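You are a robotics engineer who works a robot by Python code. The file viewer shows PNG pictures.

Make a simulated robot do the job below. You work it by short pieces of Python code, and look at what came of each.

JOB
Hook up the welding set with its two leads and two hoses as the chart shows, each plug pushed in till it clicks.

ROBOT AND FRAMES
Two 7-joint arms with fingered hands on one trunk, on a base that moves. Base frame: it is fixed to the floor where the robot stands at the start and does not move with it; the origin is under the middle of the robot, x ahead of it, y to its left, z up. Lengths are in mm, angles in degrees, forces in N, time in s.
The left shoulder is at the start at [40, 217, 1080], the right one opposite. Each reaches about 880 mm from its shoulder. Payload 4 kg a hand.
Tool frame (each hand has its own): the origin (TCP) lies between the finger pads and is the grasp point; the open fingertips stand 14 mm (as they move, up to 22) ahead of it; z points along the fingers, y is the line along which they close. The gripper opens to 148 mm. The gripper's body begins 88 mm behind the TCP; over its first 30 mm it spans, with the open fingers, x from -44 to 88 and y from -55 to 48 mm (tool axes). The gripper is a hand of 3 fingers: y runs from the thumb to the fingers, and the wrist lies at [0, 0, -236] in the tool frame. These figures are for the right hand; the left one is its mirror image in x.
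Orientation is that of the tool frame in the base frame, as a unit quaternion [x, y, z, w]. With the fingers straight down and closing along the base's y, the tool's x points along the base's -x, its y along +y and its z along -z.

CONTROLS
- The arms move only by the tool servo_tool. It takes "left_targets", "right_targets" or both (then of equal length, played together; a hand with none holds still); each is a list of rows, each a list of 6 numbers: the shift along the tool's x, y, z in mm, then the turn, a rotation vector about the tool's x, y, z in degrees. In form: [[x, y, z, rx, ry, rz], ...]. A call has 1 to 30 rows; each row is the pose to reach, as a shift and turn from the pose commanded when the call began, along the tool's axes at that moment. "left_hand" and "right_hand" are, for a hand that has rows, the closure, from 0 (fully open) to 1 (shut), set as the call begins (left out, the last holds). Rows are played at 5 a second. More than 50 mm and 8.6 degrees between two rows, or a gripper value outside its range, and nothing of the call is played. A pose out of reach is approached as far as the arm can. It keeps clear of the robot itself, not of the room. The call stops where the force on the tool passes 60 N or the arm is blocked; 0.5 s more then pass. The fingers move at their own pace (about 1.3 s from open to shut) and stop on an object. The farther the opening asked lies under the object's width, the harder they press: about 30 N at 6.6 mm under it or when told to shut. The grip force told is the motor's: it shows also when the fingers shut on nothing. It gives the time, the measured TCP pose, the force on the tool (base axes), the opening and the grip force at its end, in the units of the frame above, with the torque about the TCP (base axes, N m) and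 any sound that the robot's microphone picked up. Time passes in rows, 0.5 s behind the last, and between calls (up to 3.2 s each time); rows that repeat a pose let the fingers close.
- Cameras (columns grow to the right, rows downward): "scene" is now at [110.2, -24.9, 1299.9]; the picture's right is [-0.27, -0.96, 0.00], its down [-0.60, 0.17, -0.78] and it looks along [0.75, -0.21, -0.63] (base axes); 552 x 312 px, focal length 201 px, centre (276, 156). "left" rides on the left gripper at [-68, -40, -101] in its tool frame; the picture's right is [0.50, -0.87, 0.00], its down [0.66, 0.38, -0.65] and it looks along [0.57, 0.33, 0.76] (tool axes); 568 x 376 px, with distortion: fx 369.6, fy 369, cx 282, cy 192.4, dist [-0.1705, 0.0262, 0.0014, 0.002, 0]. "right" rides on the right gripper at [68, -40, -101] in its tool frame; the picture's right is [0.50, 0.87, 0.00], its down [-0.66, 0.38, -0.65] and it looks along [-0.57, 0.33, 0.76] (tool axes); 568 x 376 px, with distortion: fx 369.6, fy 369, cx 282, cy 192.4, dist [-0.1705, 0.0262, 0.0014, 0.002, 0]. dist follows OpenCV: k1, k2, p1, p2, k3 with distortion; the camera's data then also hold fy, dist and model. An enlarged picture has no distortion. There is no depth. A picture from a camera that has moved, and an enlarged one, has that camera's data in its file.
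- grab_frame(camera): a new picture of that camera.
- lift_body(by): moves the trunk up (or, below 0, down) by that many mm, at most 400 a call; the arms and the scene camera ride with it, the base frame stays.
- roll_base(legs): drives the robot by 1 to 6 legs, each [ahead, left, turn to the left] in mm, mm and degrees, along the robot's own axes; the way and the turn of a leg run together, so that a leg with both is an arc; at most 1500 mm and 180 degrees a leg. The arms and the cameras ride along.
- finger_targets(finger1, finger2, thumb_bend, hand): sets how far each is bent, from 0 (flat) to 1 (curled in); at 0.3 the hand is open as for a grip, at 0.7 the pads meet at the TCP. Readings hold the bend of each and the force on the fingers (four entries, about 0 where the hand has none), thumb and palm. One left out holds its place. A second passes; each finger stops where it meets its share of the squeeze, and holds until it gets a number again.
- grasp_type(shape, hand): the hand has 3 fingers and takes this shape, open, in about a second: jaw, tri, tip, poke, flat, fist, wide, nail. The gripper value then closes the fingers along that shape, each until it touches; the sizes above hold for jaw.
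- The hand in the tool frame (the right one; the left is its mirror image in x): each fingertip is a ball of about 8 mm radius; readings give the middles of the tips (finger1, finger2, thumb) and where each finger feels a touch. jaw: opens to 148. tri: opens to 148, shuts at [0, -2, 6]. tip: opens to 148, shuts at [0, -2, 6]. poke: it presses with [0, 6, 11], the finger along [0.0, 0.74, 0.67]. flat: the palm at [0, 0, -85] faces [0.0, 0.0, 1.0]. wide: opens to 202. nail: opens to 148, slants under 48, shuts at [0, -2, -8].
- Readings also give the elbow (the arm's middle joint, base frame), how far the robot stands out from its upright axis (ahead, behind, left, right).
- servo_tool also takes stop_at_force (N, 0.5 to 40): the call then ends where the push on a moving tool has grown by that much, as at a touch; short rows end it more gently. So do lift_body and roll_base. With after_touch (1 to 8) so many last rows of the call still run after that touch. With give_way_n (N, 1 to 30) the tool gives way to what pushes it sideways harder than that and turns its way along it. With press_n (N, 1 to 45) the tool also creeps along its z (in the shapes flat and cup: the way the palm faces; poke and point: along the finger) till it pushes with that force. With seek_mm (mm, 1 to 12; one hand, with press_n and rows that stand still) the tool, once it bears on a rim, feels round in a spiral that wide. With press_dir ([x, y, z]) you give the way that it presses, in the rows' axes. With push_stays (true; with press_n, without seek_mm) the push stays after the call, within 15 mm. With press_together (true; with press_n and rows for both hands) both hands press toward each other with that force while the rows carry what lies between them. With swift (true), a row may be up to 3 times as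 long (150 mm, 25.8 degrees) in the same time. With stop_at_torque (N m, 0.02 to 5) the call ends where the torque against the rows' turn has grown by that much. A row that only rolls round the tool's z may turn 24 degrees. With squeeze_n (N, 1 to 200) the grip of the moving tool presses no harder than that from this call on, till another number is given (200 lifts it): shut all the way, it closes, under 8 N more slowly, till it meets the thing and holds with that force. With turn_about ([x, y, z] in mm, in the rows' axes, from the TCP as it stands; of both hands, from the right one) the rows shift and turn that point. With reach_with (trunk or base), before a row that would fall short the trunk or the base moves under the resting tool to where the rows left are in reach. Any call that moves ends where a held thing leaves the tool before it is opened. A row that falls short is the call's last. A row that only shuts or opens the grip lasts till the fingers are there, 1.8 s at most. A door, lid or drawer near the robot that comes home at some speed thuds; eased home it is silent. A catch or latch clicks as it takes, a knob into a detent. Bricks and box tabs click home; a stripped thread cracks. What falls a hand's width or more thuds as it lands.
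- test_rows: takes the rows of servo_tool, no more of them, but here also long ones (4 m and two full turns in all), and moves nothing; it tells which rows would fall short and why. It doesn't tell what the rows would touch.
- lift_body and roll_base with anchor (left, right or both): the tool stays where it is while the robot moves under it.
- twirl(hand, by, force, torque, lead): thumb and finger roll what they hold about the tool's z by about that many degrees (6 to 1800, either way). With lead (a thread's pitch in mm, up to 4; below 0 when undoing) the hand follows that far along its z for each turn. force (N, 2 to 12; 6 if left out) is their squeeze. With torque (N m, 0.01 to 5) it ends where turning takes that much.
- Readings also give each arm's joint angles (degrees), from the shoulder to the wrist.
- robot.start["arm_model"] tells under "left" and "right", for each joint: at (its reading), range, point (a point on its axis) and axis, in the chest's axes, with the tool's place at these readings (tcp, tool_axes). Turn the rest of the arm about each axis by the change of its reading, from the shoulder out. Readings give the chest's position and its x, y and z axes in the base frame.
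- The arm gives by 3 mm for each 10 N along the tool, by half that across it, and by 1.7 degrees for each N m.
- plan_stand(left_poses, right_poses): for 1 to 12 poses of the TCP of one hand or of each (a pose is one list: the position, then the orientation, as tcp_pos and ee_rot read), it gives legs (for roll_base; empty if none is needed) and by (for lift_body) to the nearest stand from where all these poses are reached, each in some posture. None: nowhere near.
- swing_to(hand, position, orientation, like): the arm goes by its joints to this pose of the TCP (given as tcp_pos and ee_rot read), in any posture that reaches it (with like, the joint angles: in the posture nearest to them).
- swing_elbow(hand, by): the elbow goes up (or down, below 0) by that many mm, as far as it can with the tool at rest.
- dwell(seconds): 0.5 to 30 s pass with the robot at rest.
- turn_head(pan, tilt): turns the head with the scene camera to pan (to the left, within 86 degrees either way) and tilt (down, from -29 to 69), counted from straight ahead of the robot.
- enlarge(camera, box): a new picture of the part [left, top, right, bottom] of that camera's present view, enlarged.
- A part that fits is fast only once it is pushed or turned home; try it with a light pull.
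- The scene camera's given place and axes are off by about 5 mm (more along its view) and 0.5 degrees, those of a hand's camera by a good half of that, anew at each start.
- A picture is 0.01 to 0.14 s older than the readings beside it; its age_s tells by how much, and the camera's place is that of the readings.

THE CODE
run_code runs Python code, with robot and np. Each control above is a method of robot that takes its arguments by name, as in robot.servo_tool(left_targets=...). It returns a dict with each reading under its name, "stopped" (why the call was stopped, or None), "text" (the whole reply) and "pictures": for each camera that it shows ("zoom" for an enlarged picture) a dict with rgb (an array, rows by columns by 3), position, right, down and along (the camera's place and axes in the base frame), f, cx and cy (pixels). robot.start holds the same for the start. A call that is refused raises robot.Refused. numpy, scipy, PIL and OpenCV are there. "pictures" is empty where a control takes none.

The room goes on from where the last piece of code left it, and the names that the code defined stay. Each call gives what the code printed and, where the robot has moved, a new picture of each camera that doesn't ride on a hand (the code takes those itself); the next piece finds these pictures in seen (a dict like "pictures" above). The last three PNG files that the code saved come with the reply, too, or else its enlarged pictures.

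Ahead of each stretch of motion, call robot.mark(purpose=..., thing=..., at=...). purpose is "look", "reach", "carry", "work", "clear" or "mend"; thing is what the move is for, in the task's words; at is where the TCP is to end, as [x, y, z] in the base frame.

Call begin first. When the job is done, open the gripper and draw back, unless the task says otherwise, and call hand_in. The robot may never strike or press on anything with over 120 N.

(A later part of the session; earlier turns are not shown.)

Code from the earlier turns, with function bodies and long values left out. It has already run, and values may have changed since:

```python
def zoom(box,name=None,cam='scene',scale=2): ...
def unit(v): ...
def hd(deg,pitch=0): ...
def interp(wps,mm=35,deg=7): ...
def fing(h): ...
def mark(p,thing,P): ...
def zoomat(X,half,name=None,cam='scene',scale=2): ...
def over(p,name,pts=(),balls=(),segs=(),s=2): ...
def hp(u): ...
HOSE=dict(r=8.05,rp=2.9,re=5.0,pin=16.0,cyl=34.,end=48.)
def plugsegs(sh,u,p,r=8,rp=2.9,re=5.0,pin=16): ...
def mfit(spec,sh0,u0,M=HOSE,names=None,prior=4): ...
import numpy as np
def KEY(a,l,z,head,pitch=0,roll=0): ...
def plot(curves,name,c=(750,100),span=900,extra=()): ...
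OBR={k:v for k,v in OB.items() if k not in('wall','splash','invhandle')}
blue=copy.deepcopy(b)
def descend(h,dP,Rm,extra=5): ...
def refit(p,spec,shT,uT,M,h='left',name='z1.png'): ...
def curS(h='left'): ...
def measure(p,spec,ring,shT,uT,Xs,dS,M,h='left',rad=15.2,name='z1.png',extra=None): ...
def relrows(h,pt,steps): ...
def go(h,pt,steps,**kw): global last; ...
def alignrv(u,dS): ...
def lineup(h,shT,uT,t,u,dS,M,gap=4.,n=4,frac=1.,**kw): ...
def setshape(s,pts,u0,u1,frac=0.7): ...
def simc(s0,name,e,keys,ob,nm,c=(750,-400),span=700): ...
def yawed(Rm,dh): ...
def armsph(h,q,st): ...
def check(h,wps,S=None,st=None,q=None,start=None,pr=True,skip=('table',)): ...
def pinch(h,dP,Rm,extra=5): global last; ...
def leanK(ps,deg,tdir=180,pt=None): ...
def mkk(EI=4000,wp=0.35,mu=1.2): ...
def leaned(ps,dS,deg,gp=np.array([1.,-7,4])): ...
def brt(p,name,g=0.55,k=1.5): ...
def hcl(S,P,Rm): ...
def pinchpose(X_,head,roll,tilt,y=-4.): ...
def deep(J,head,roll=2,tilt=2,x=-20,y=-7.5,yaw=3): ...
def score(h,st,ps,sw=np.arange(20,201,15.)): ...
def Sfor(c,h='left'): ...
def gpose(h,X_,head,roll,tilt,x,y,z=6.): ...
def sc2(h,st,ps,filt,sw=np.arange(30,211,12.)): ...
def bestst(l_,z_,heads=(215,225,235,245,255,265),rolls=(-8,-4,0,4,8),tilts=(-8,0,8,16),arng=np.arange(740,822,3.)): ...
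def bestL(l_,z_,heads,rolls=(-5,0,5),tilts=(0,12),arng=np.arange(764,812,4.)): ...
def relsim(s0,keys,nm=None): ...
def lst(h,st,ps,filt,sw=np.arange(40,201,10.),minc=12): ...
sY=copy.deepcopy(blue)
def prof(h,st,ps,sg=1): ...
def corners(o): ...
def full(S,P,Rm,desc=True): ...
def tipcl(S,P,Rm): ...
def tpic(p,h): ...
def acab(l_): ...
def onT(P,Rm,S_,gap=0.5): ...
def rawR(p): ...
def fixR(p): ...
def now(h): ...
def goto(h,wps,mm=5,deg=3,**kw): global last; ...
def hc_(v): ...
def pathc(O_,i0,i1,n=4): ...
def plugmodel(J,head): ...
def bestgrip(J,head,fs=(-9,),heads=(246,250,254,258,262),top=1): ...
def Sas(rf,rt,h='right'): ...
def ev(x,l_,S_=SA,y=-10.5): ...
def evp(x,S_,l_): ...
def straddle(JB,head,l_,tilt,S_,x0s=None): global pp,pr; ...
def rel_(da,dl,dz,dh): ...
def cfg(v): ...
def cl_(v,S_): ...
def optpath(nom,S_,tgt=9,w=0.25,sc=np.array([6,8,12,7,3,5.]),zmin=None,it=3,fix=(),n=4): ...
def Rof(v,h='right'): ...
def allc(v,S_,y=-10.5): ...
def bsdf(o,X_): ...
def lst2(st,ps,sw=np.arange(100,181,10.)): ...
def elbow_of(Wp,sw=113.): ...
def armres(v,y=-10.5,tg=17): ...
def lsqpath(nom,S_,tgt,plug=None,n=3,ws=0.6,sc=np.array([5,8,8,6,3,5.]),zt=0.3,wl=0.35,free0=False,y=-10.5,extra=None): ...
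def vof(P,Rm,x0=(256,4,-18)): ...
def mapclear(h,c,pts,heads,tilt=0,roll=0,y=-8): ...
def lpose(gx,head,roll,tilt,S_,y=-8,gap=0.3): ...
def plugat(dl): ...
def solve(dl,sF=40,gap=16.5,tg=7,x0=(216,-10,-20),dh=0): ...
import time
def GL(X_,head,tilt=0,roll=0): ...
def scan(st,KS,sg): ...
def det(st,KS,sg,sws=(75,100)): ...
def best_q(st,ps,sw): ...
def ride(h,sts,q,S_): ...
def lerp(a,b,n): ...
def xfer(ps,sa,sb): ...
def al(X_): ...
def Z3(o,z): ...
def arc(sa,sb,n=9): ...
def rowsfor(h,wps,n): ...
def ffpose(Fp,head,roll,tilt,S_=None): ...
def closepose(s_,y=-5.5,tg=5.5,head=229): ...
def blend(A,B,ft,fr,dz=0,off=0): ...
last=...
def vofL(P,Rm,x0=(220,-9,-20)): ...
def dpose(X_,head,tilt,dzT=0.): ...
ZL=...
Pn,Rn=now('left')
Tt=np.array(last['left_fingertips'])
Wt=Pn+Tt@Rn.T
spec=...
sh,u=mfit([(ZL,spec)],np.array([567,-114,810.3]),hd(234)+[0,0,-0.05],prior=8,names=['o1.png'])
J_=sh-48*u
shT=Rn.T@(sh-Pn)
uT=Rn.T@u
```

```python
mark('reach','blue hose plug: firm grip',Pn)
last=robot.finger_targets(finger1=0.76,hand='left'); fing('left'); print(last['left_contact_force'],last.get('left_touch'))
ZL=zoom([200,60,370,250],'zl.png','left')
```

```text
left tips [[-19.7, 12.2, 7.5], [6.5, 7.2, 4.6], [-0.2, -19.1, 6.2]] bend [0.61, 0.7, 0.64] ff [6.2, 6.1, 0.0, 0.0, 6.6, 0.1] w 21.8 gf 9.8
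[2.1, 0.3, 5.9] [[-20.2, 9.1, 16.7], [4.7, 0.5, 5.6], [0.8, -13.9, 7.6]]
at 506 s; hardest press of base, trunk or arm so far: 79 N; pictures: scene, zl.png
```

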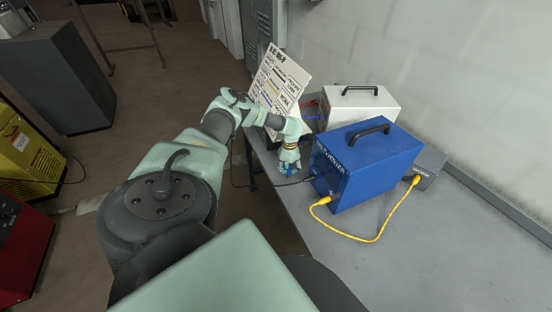

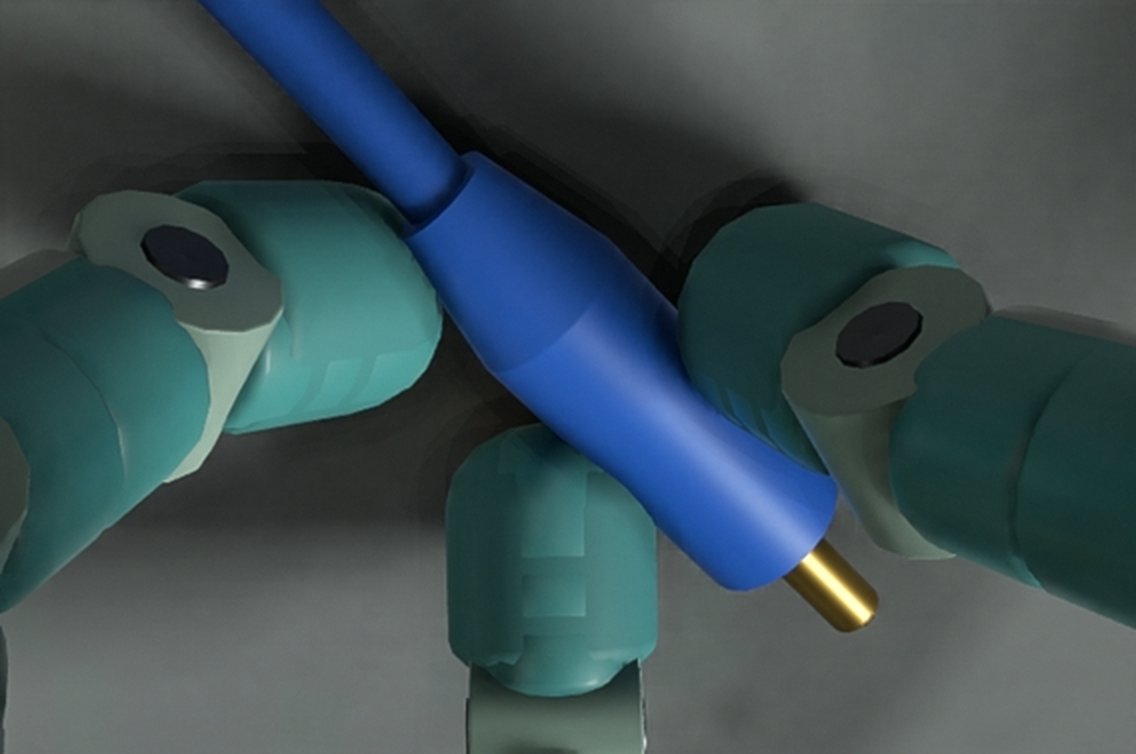

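```python
Pn,Rn=now('left'); Tt=np.array(last['left_fingertips'])
P1,R1m=leanK((Pn,Rn),1.5,221,pt=Pn+Rn@Tt[1:].mean(0)); P1=P1+[0,0,-0.8]
goto('left',[(P1,R1m)],deg=0.8,hold=5,left_hand=1.0,squeeze_n=30); print(last.get('left_touch'))
ZL=zoom([200,60,370,250],'zl.png','left')
```

```text
left stop None t 507.5 P [577.1 -92.2 814.1] F [1.2 0.7 2. ] T [-0.  -0.   0.1] q [  72.   56. -112.   65.  113.  -61.  142.] sw 119 elbow [ 352. -142. 1218.] 
  >> left_mean force: [1.85, 0.1, 2.87]
  >> left_touch: [-, [-0.5, 4.4, 3.0], [0.1, -13.6, 5.8]]
  >> right_mean force: [-0.2, -0.06, -0.07]
  >> left joints allow a turn about the tool's z of: [320.0, -30.0]
  >> hardest press of base, trunk or arm so far: 79 N
  >> stops so far: 2
left tips [[-8.1, 7.9, 2.5], [1.6, 7.5, 2.0], [-0.6, -18.0, 5.1]] bend [0.7, 0.72, 0.64] ff [0.1, 30.0, 0.1, 0.0, 29.4, 0.0] w 18.0 gf 30.0
[None, [-0.5, 4.4, 3.0], [0.1, -13.6, 5.8]]
at 508 s; hardest press of base, trunk or arm so far: 79 N; pictures: scene, zl.png
```

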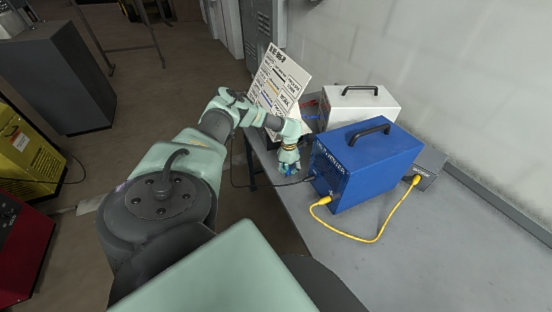

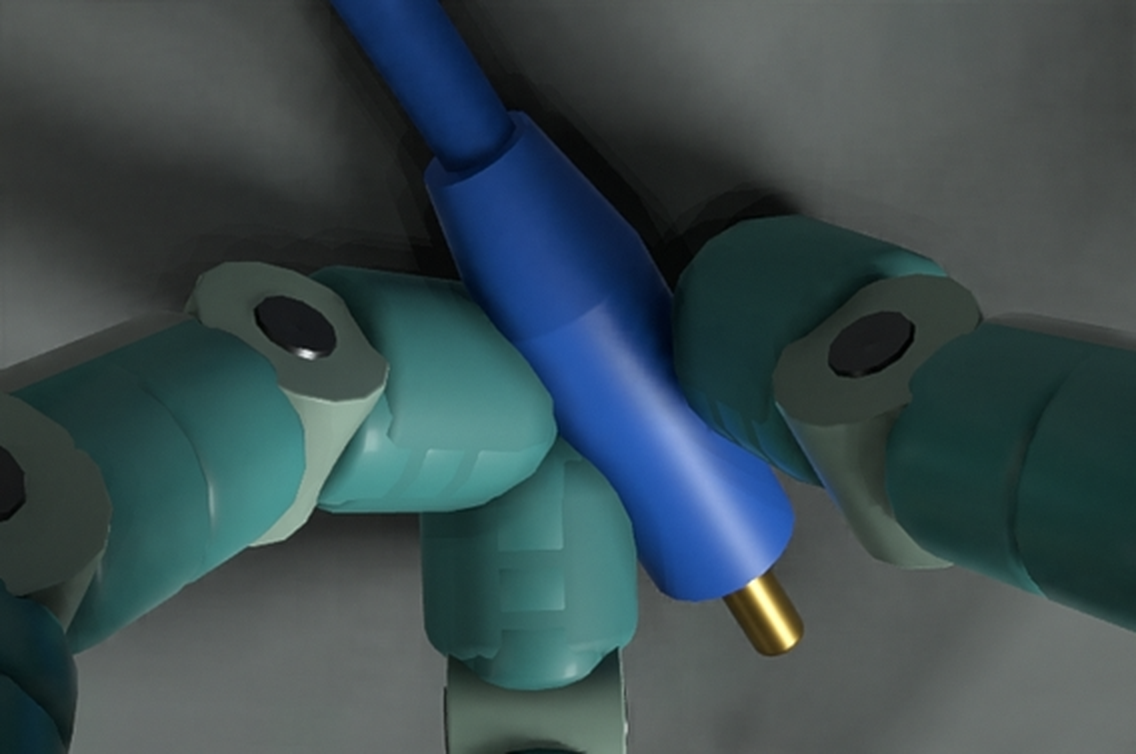

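```python
spec={'side':[(630,520),(660,582),(668,300),(780,485),(790,508)],'ring':[(638,237),(605,305),(560,333),(530,338)],'sh':[(668,594),(700,601),(730,594),(780,558),(794,520)],'rear':[(425,178),(522,112),(445,184),(490,168),(512,145)],'pin':[(738,620),(757,648),(783,589),(800,620)],'tiprim':[(775,656),(792,650),(803,634)]}
shT,uT=refit(ZL,spec,np.array([24,-5,5.]),np.array([1,0,0.]),HOSE)
SP=curS('left'); SP[[4,11,18],3]+=2
Pn,Rn=now('left'); print(vofL(Pn,Rn))
def GP(X_,head,tilt=0,roll=0): return gpose('left',X_,head,roll,tilt,0,-5,5)
PU=[GP((545,-105,830),212,2),GP((500,-115,840),205,4),GP((440,-128,842),203,4)]
o=check('left',PU,S=SP); Q=np.array(o['q']); print(Q[::3].round(0))
blk_=np.array([(640,-203,860),(615,-202,860),(590,-201,860),(560,-200,855),(535,-200,846),(490,-200,825),(440,-180,805),(410,-145,785),(385,-75,765)],float)
print([round(float((np.linalg.norm((P_+SP[:,:3]@R_.T)[:,None]-blk_[None],axis=2)-SP[:,3:4]).min())) for P_,R_ in interp([(Pn,Rn)]+PU,15,5)])
```

```text
fit res [1.4, 0.4, 0.5, 0.2, 0.5, 0.0, 0.9, 0.8, 0.2, 0.4, 0.5, 0.4, 0.4, 0.6, 0.7, 0.7, 0.3, 0.2, 0.2, 0.1, 0.0, 0.2, 0.4, 0.3, 1.2, 0.2] sd [0.5 0.2 0.6 0.  0. ]
sh [ 561.1 -111.6  807.3] (221.6, 6.1) moved [-0.9  0.6 -2.7]
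shT [24.3 -4.   7.7] uT [0.994, -0.007, -0.11] J [-23.4  -3.6  13. ]
[221.1   0.1  -0.2]
check {'err': 0.3, 'arm': (36.9, 'board', 12, 0), 'hand': (32.0, 'chartbase', 21, 0), 'marg': 31} [  76.   76. -115.   96.  101.  -65.  139.] sw 119
[[  73.   57. -112.   67.  113.  -62.  141.]
 [  75.   63. -113.   76.  111.  -65.  138.]
 [  76.   67. -114.   84.  109.  -67.  136.]
 [  76.   72. -115.   91.  104.  -66.  138.]]
[53, 50, 48, 45, 45, 47, 47, 49, 53, 53, 51, 47]
at 508 s; hardest press of base, trunk or arm so far: 79 N; pictures: z1.png
```

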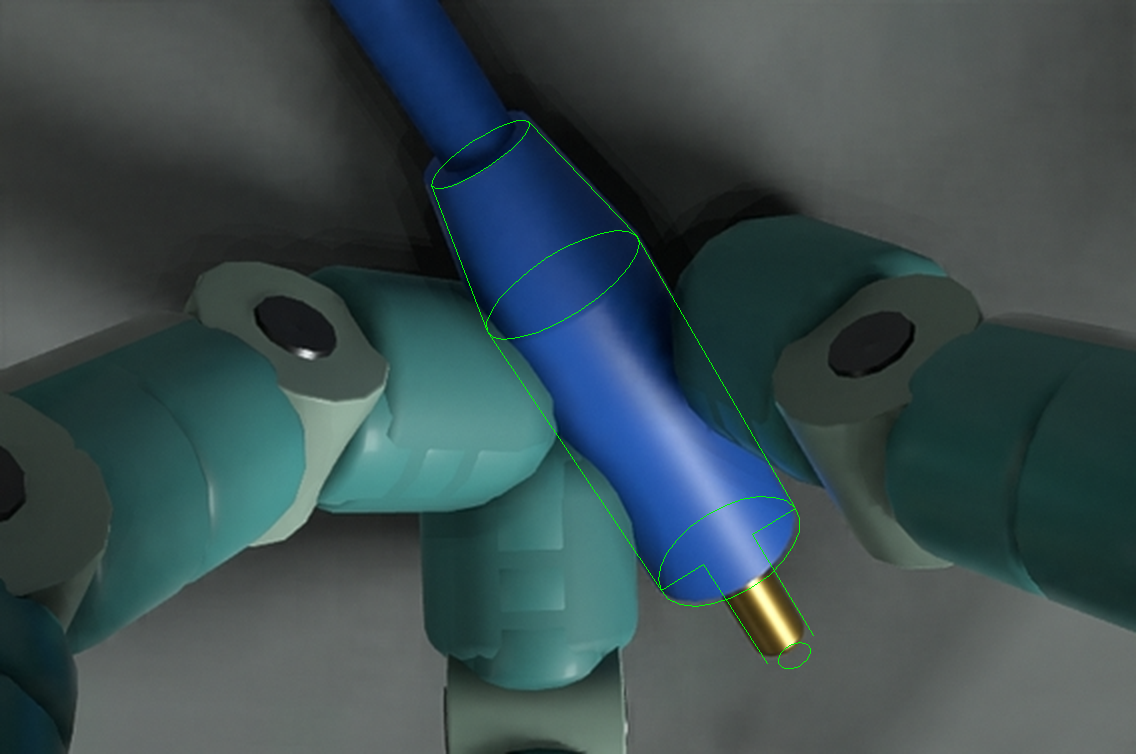

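```python
spec['side']=[(645,558),(660,582),(660,282),(780,485),(790,508)]
shT,uT=refit(ZL,spec,np.array([21,-5,6.]),unit(np.array([1,0,0.08])),HOSE)
```

```text
fit res [0.7, 0.6, 0.4, 0.1, 0.4, 0.1, 0.4, 0.3, 0.2, 0.1, 0.1, 0.2, 0.2, 0.1, 0.0, 0.1, 0.3, 0.0, 0.3, 0.0, 0.1, 0.1, 0.3, 0.0, 0.0, 0.1] sd [0.6 0.3 0.7 0.  0. ]
sh [ 562.8 -110.3  807.9] (220.0, 0.7) moved [-1.5 -0.1 -1. ]
shT [22.2 -4.1  7. ] uT [1.0, 0.02, -0.016] J [-25.8  -5.    7.8]
at 508 s; hardest press of base, trunk or arm so far: 79 N; pictures: z1.png
```

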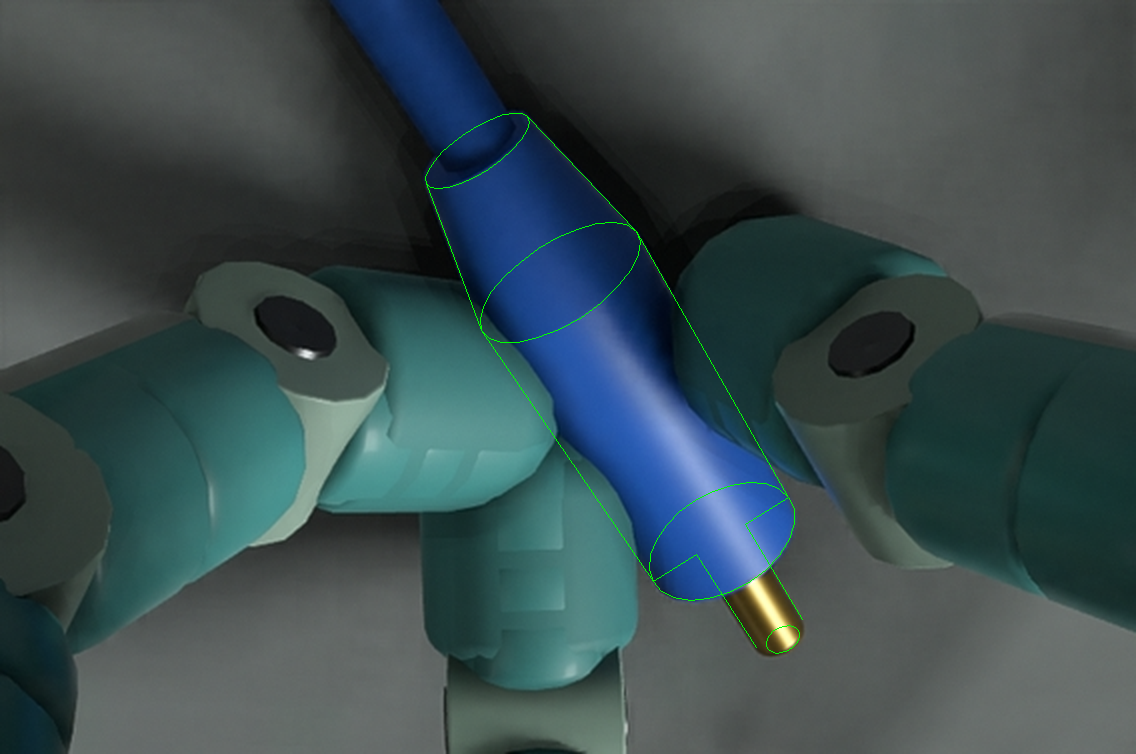

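```python
mark('carry','blue hose plug: draw the hose out from behind the torch box',PU[-1][0])
goto('left',PU[:2],mm=5,deg=3,stop_at_force=9)
ZL=zoom([200,60,370,250],'zl.png','left'); Zh=zoom([292,92,338,140],'zh.png','scene'); brt(Zh,'zh.png')
```

```text
left stop None t 511.8 P [ 499.5 -106.   843.1] F [ 6.6  4.7 -1. ] T [ 0.1 -0.1  0.2] q [  76.   68. -114.   84.  108.  -66.  135.] sw 118 elbow [ 289. -117. 1251.] 
  >> left_touch: [-, -, [-0.4, -12.9, 5.4]]
  >> left joints allow a turn about the tool's z of: [310.0, -40.0]
  >> hardest press of base, trunk or arm so far: 79 N
  >> stops so far: 2
left tips [[-8.1, 7.9, 2.5], [0.7, 7.9, 2.0], [-0.6, -18.0, 5.1]] bend [0.7, 0.72, 0.64] ff [0.0, 0.0, 0.0, 0.1, 25.5, 0.1] w 18.0 gf 29.9
at 512 s; hardest press of base, trunk or arm so far: 79 N; pictures: scene, zl.png, zh.png
```

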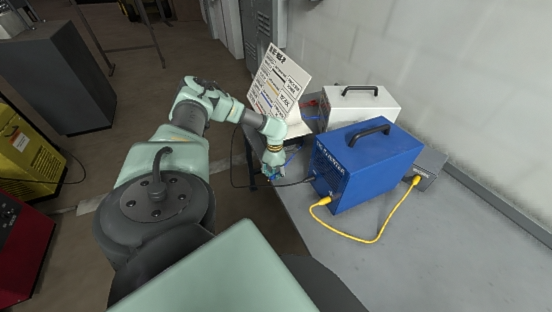

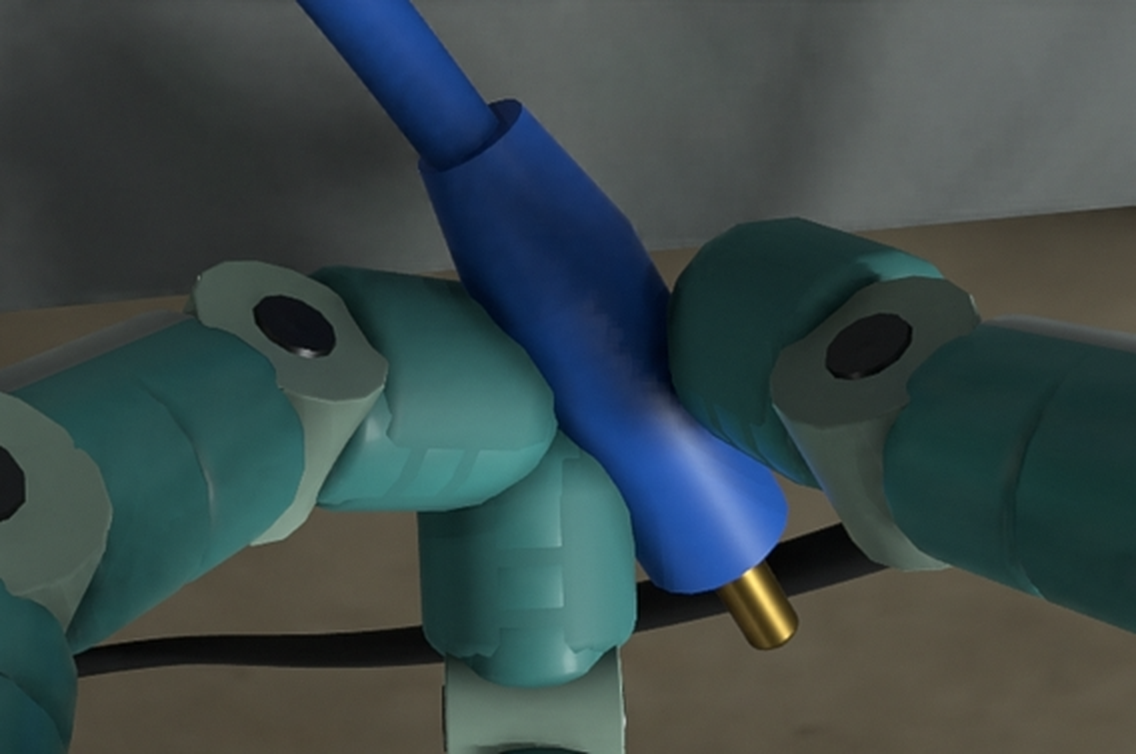

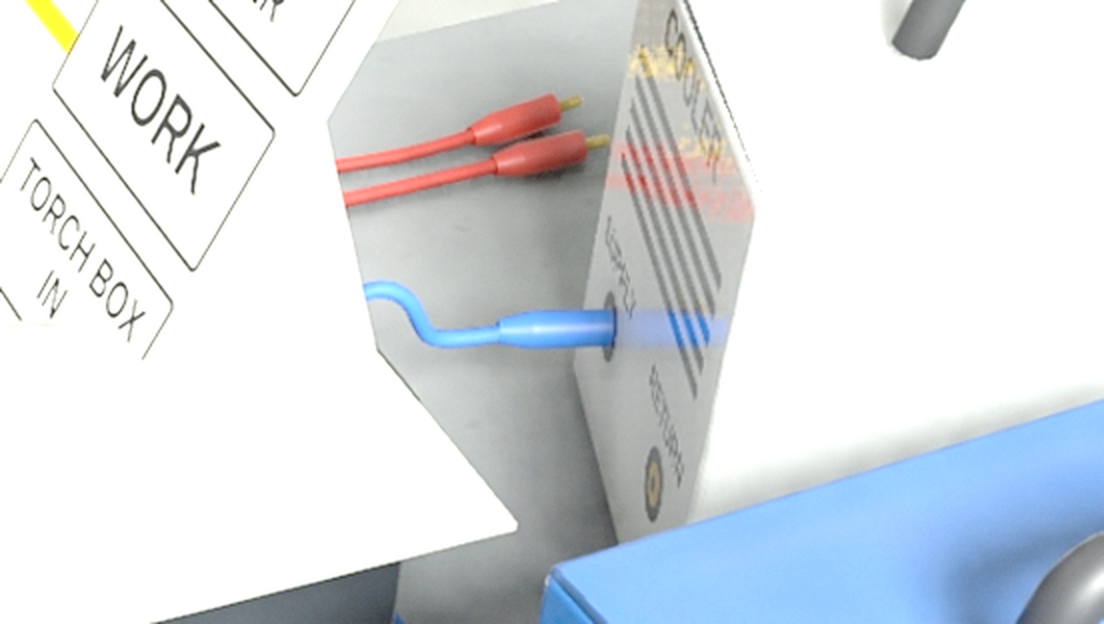

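```python
import copy
print({k:(type(v).__name__,getattr(v,'shape',None) if hasattr(v,'shape') else (v if isinstance(v,(int,float)) else '')) for k,v in vars(blue).items()})
s=copy.deepcopy(sY); log=[s.pts().copy()]
for key in [KEY(540,-95,845,210),KEY(523,-99,842,205),KEY(505,-108,842,205),KEY(487,-117,842,205),KEY(470,-125,842,205),KEY(452,-133,842,205)]:
    s.carry('h',1,[key],OBR,mm=6,deg=6,kr=300); log.append(s.pts().copy())
    print(s.plug(1)[0].round(0),{k:(v[0].round(1),v[1].round(0)) for k,v in s.out.items()},s.self)
plot(log,'pl.png',c=(700,50),span=600)
```

```text
{'len': ('ndarray', (36,)), 'Lc': ('float64', ()), 'R': ('ndarray', (36, 3, 3)), 'p0': ('ndarray', (3,)), 'R0': ('ndarray', (35, 3, 3)), 'k': ('ndarray', (35,)), 'mu': ('float', 1.6), 'n': ('int', 36), 'lp': ('int', 64), 'si': ('ndarray', (114,)), 'sx': ('ndarray', (114,)), 'sr': ('ndarray', (114,)), 'sw': ('ndarray', (114,)), 'arc': ('ndarray', (114,)), 'far': ('ndarray', (114, 114)), 'mus': ('ndarray', (114,)), 'R00': ('ndarray', (35, 3, 3)), 'kh': ('float', 0.09), 'My': ('int', 78), 'hard': ('float', 0.0), 'hold': ('dict', ''), 'N': ('dict', ''), 'skip': ('dict', ''), 'kc': ('float', 1.0), 'other': ('list', ''), 'ob': ('dict', ''), 'rlast': ('ndarray', (35, 3)), 'out': ('dict', ''), 'Nn': ('dict', ''), 'self': ('int', 0), 'Mj': ('ndarray', (35, 3))}
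[540. -95. 845.] {'A': (array([-0.9, -1. ,  0.2]), array([-67.,  23.,  13.])), 'h': (array([ 1.6,  1.2, -0.3]), array([ 1., 14., 17.]))} 0
[523. -99. 842.] {'A': (array([-0.9, -1.1,  0.2]), array([-67.,  22.,  19.])), 'h': (array([ 1.6,  1.3, -0.2]), array([ 4., 13., 25.]))} 0
[ 505. -108.  842.] {'A': (array([-1. , -1.2,  0.1]), array([-66.,  18.,  30.])), 'h': (array([ 1.8,  1.4, -0.2]), array([ 7., 15., 26.]))} 0
[ 488. -116.  842.] {'A': (array([-0.8, -1.3, -0. ]), array([-69.,  -1.,  24.])), 'h': (array([ 7.3,  5.1, -1.1]), array([ 7., 27., 32.]))} 0
[ 472. -124.  842.] {'A': (array([-0.8, -1.7, -0.4]), array([-66., -25.,  40.])), 'h': (array([10.7,  7.2, -1.4]), array([ 9., 29., 32.]))} 0
[ 454. -132.  842.] {'A': (array([-1.3, -2.5, -0.8]), array([-56., -42.,  62.])), 'h': (array([ 8.2,  5.3, -1. ]), array([14., 29., 28.]))} 0
at 512 s; hardest press of base, trunk or arm so far: 79 N; pictures: pl.png
```

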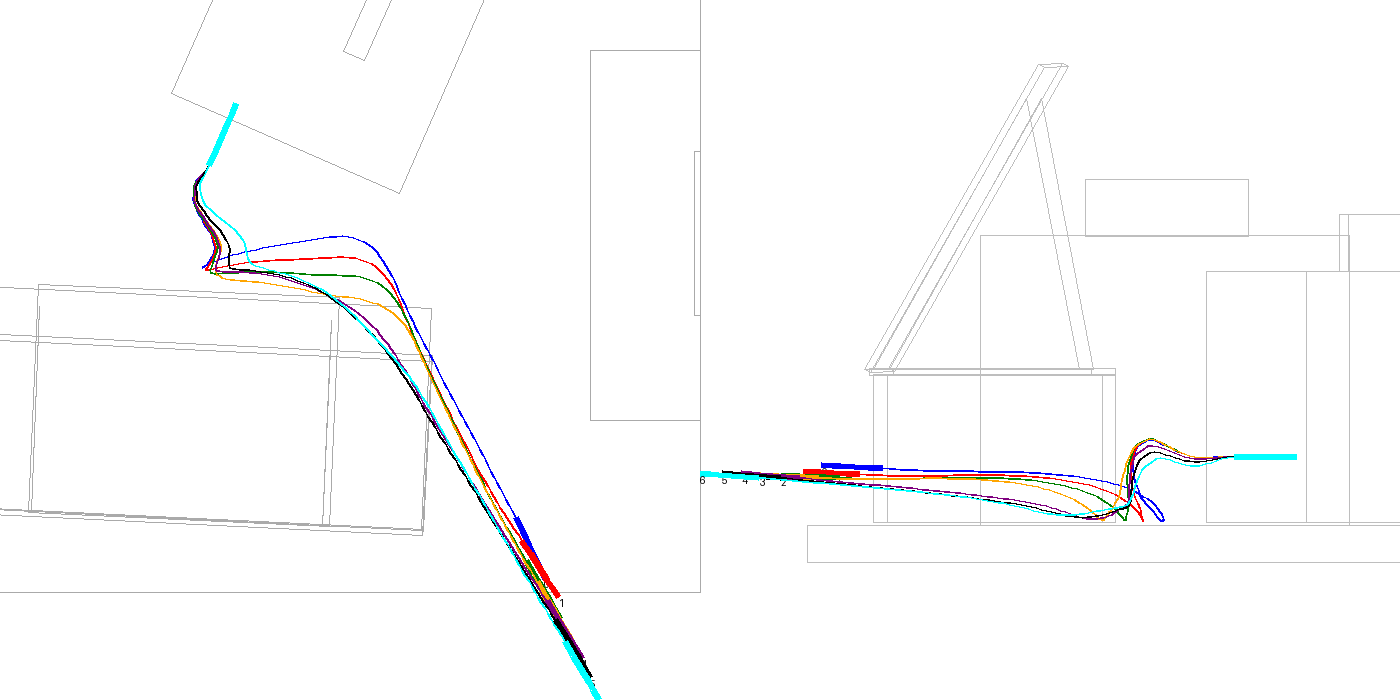

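```python
def run(s0,keys,log,pr=True):
    s=copy.deepcopy(s0)
    for key in keys:
        s.carry('h',1,[key],OBR,mm=8,deg=6,kr=300); log.append(s.pts().copy())
        if pr: print(s.plug(1)[0].round(0),hp(s.plug(1)[1]),{k:(v[0].round(1).tolist(),v[1].round(0).tolist()) for k,v in s.out.items()})
    return s
log=[]; t0=time.time()
sN=run(sY,[KEY(523,-99,842,205)],log)
sP=run(sN,[KEY(535,-150,885,205),KEY(535,-185,900,205),KEY(522,-205,900,205),KEY(513,-217,900,205),KEY(507,-225,900,205)],log)
print(time.time()-t0); plot(log,'pl.png',c=(700,0),span=650)
```

```text
[523. -99. 842.] (209.8, 1.9) {'A': ([-0.9, -1.1, 0.2], [-67.0, 22.0, 20.0]), 'h': ([1.6, 1.3, -0.2], [4.0, 13.0, 25.0])}
[ 535. -150.  885.] (213.7, 6.1) {'A': ([-0.9, -1.3, 0.0], [-65.0, 12.0, 37.0]), 'h': ([2.1, 2.3, -0.9], [4.0, 39.0, 45.0])}
[ 535. -185.  900.] (214.8, 6.7) {'A': ([-1.1, -2.0, -0.3], [-57.0, -14.0, 60.0]), 'h': ([2.0, 2.4, -1.0], [5.0, 43.0, 49.0])}
[ 522. -204.  900.] (215.5, 5.7) {'A': ([-1.6, -2.7, -0.2], [-51.0, -16.0, 77.0]), 'h': ([2.3, 2.8, -0.9], [11.0, 41.0, 53.0])}
[ 514. -216.  900.] (216.5, 5.4) {'A': ([-2.3, -3.7, -0.3], [-46.0, -18.0, 90.0]), 'h': ([3.1, 3.7, -0.9], [14.0, 41.0, 58.0])}
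[ 508. -224.  900.] (217.5, 5.1) {'A': ([-3.5, -5.0, -0.2], [-43.0, -15.0, 100.0]), 'h': ([4.0, 4.9, -1.0], [16.0, 41.0, 64.0])}
15.610724925994873
at 512 s; hardest press of base, trunk or arm so far: 79 N; pictures: pl.png
```

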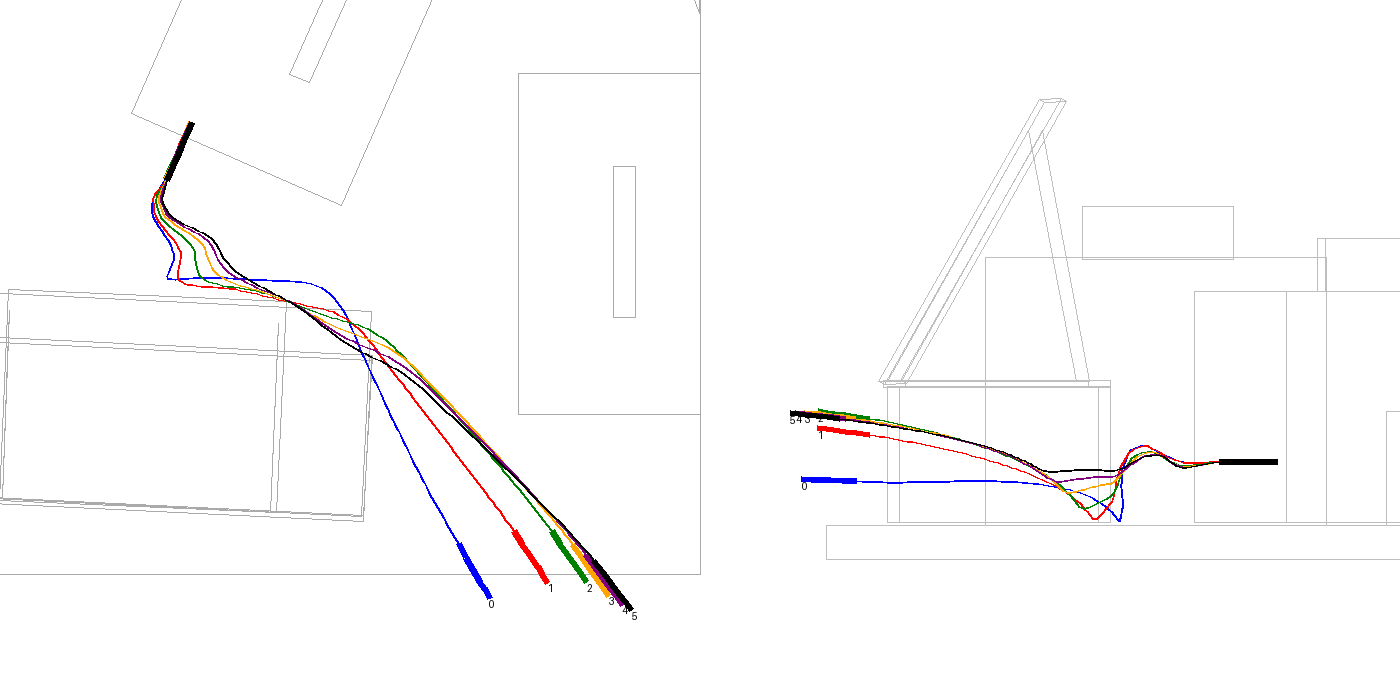

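```python
PV=[GP((520,-140,880),208,4),GP((512,-196,900),208,4),GP((498,-216,900),208,4),GP((484,-236,900),207,4),GP((474,-248,900),206,4)]
o=check('left',PV,S=SP); Q=np.array(o['q']); print(Q[::2].round(0))
print([round(float((np.linalg.norm((P_+SP[:,:3]@R_.T)[:,None]-blk_[None],axis=2)-SP[:,3:4]).min())) for P_,R_ in interp([now('left')]+PV,15,5)])
```

```text
check {'err': 3.4, 'arm': (81.4, 'inverter', 12, 3), 'hand': (11.9, 'inverter', 32, 5), 'marg': 3} [ 104.   65. -142.  116.   98.  -63.  169.] sw 123
[[  78.   67. -114.   85.  109.  -67.  138.]
 [  81.   67. -115.   88.  109.  -71.  144.]
 [  84.   68. -115.   93.  109.  -74.  150.]
 [  85.   68. -116.   98.  107.  -75.  156.]
 [  86.   68. -116.  103.  106.  -76.  161.]
 [  86.   69. -117.  109.  103.  -76.  166.]
 [ 100.   66. -137.  114.  100.  -66.  169.]
 [ 104.   65. -142.  116.   98.  -63.  169.]]
[50, 49, 48, 50, 46, 43, 42, 44, 49, 53, 57, 62, 68, 72, 77]
at 512 s; hardest press of base, trunk or arm so far: 79 N; pictures: none, as the robot has not moved
```

```python
PV=[GP((516,-138,880),205,4),GP((503,-190,900),203,4),GP((492,-212,900),201,4),GP((480,-231,900),199,4),GP((471,-243,900),197,4)]
o=check('left',PV,S=SP); print(np.array(o['q'])[:,6].round(0))
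if o['ok'] and o['hand'][0]>15:
    mark('work','blue hose: draw it straight',PV[3][0])
    goto('left',PV[:2],mm=5,deg=3,stop_at_force=10)
    ZL=zoom([200,60,370,250],'zl.png','left'); Zh=zoom([292,92,338,140],'zh.png','scene'); brt(Zh,'zh.png')
```

```text
check {'err': 0.3, 'arm': (83.3, 'board', 12, 0), 'hand': (16.1, 'inverter', 32, 4), 'marg': 8} [  86.   71. -117.  117.   99.  -77.  164.] sw 111
[137. 140. 142. 144. 147. 150. 153. 156. 158. 159. 161. 162. 164.]
left stop None t 516.9 P [ 498.  -185.9  904.5] F [ 3.9  4.1 -2.3] T [0.  0.  0.2] q [  85.   70. -115.  104.  105.  -78.  157.] sw 111 elbow [ 273. -112. 1273.] 
  >> left_touch: [-, -, [0.3, -13.5, 5.7]]
  >> left joints allow a turn about the tool's z of: [330.0, -20.0]
  >> hardest press of base, trunk or arm so far: 79 N
  >> stops so far: 2
left tips [[-8.1, 7.9, 2.5], [2.0, 6.7, 1.6], [-0.6, -18.0, 5.1]] bend [0.7, 0.72, 0.64] ff [0.1, 0.0, 0.0, 0.0, 25.5, 0.0] w 18.0 gf 30.3
at 517 s; hardest press of base, trunk or arm so far: 79 N; pictures: scene, zl.png, zh.png
```

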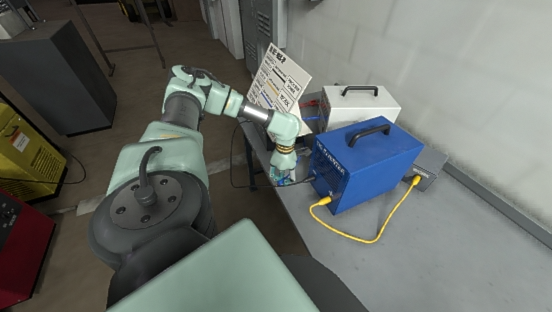

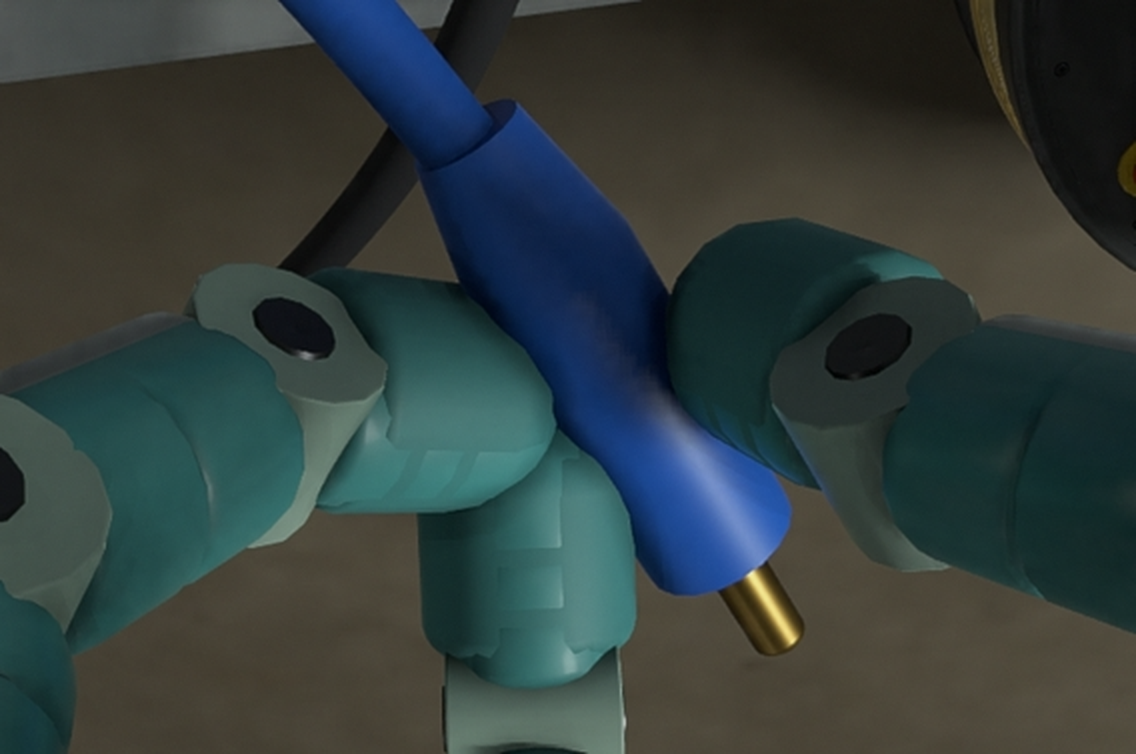

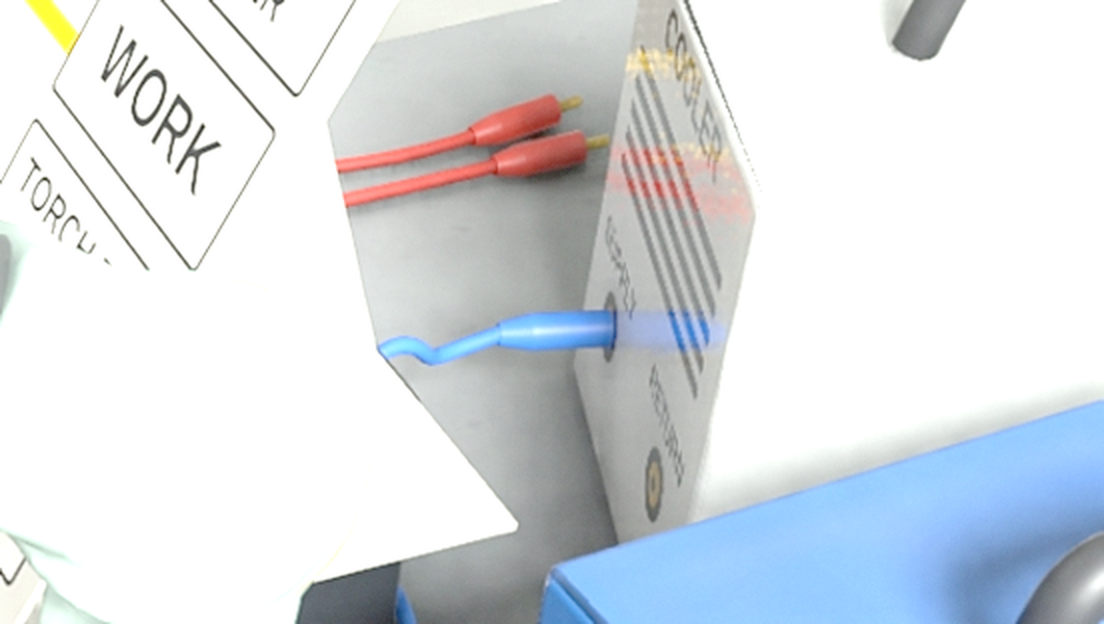

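```python
goto('left',PV[2:4],mm=3,deg=3,stop_at_force=4)
ZL=zoom([200,60,370,250],'zl.png','left'); Zh=zoom([292,92,338,140],'zh.png','scene'); brt(Zh,'zh.png')
```

```text
left stop None t 520.7 P [ 478.7 -225.9  903.8] F [ 4.6  5.2 -1. ] T [0.1 0.1 0.2] q [  84.   72. -115.  114.  100.  -78.  162.] sw 110 elbow [ 269. -113. 1275.] 
  >> left_touch: [-, -, [0.3, -12.1, 6.7]]
  >> left joints allow a turn about the tool's z of: [330.0, -10.0]
  >> hardest press of base, trunk or arm so far: 79 N
  >> stops so far: 2
left tips [[-8.1, 7.9, 2.5], [2.0, 6.7, 1.6], [0.3, -17.4, 4.9]] bend [0.7, 0.72, 0.64] ff [0.0, 0.0, 0.0, 0.1, 25.6, 0.0] w 18.0 gf 30.1
at 521 s; hardest press of base, trunk or arm so far: 79 N; pictures: scene, zl.png, zh.png
```

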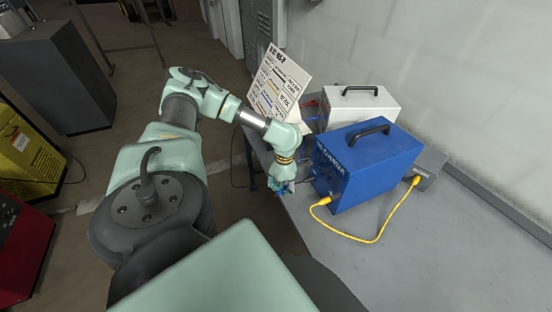

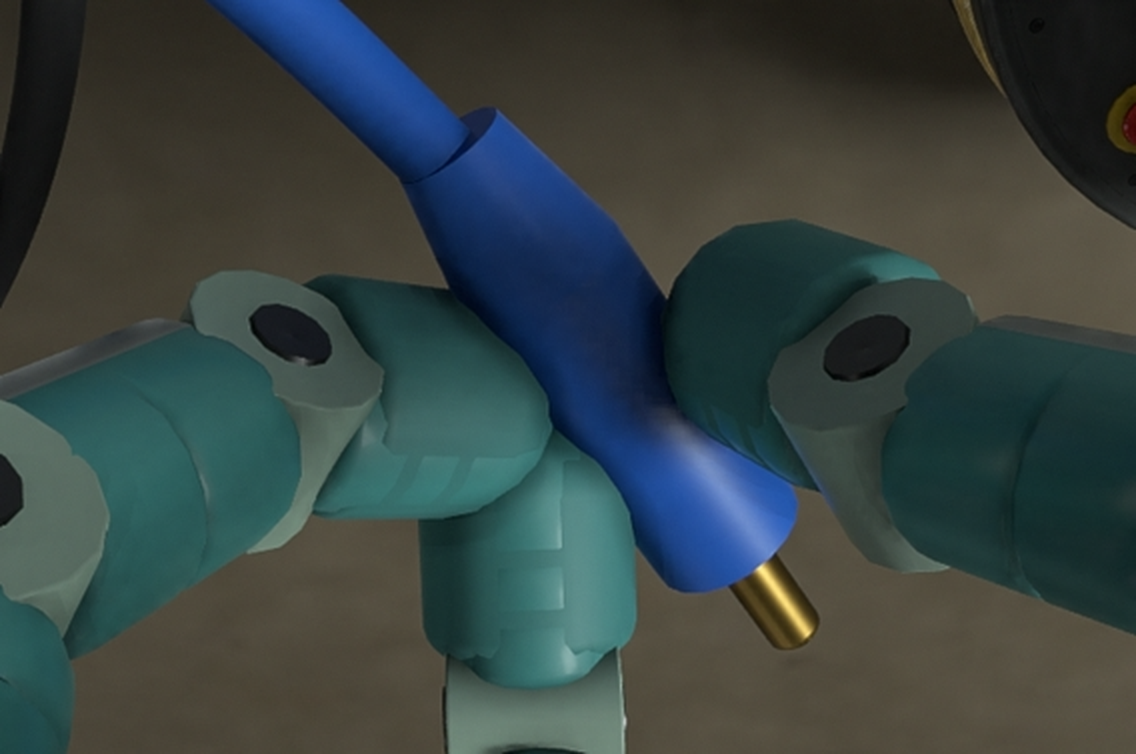

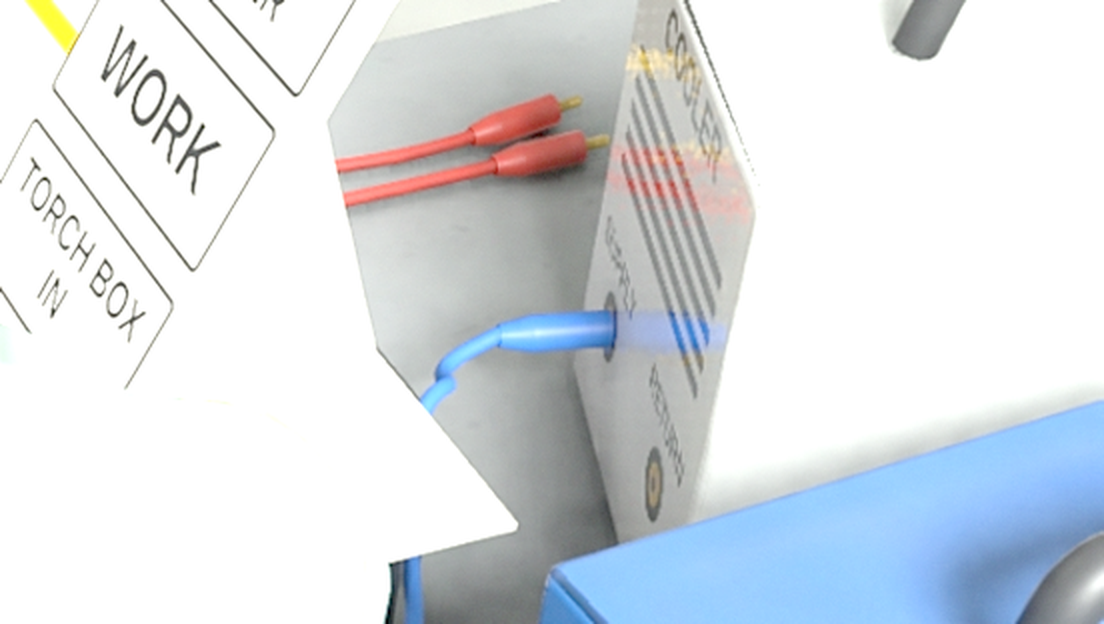

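```python
PW=[GP((475,-238,900),200,13),GP((471,-243,900),200,24)]
o=check('left',PW,S=SP); print(np.array(o['q']).round(0))
spec={'side':[(660,568),(640,262),(660,292),(790,485)],'ring':[(613,218),(445,275)],'sh':[(675,587),(700,592),(735,584),(780,548),(797,510)],'rear':[(400,181),(495,108),(440,171),(480,141)],'pin':[(745,610),(765,638),(790,572),(812,608)],'tiprim':[(790,650),(808,642),(819,626)]}
shT,uT=refit(ZL,spec,np.array([21,-5,6.]),unit(np.array([1,-0.05,0.08])),HOSE)
```

```text
check {'err': 0.0, 'arm': (55.2, 'inverter', 12, 4), 'hand': (25.6, 'inverter', 32, 4), 'marg': 11} [  85.   60. -118.   98.  127.  -91.  156.] sw 114
[[  85.   69. -116.  111.  106.  -80.  161.]
 [  85.   66. -116.  107.  113.  -83.  160.]
 [  86.   64. -117.  104.  118.  -86.  159.]
 [  86.   62. -118.  101.  122.  -88.  158.]
 [  85.   60. -118.   98.  127.  -91.  156.]]
fit res [1.0, 0.3, 0.3, 0.3, 0.1, 1.9, 0.5, 0.3, 0.0, 0.0, 0.1, 0.1, 0.5, 0.5, 0.7, 0.0, 0.1, 0.0, 0.2, 0.4, 0.5, 0.4] sd [0.8 0.1 0.8 0.  0. ]
sh [ 463.4 -237.3  904.1] (200.8, 3.3) moved [3.7 0.1 2.9]
shT [17.6 -6.1  2.9] uT [0.999, -0.035, 0.012] J [-30.4  -4.4   2.3]
at 521 s; hardest press of base, trunk or arm so far: 79 N; pictures: z1.png
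```

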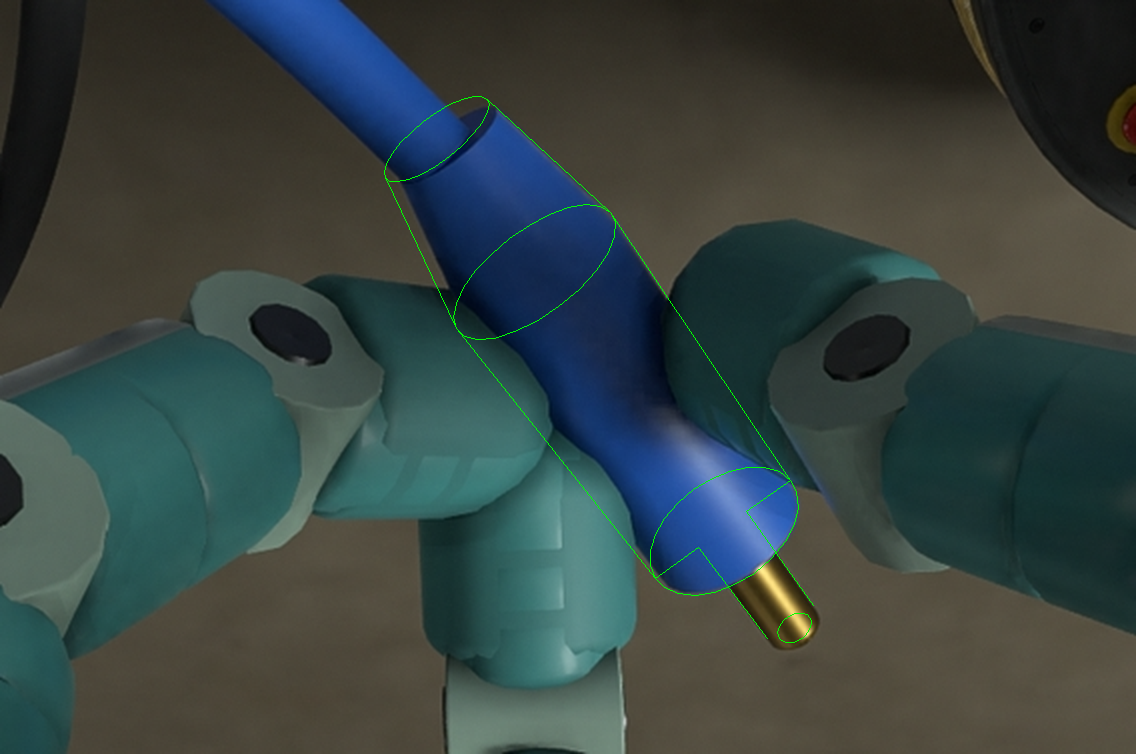

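```python
goto('left',PW,mm=1.6,deg=1.6,stop_at_force=4.5)
ZL=zoom([200,60,370,250],'zl.png','left'); Zh=zoom([292,92,338,140],'zh.png','scene'); brt(Zh,'zh.png')
print(vofL(*now('left'),x0=(200,0,20)))
```

```text
left stop None t 524.0 P [ 472.1 -236.1  902.5] F [ 7.4  6.5 -0.5] T [ 0.2 -0.1  0.2] q [  89.   61. -122.  100.  126.  -88.  156.] sw 116 elbow [ 336. -129. 1277.] 
  >> left_touch: [-, -, [-0.5, -13.5, 5.7]]
  >> left joints allow a turn about the tool's z of: [360.0, -20.0]
  >> hardest press of base, trunk or arm so far: 79 N
  >> stops so far: 2
left tips [[-7.4, 8.0, 1.7], [1.9, 7.2, 3.0], [0.3, -17.4, 4.9]] bend [0.7, 0.72, 0.64] ff [0.0, 0.0, 0.0, 0.0, 25.6, 0.0] w 18.0 gf 29.9
[199.7  -0.1  23.2]
at 524 s; hardest press of base, trunk or arm so far: 79 N; pictures: scene, zl.png, zh.png
```

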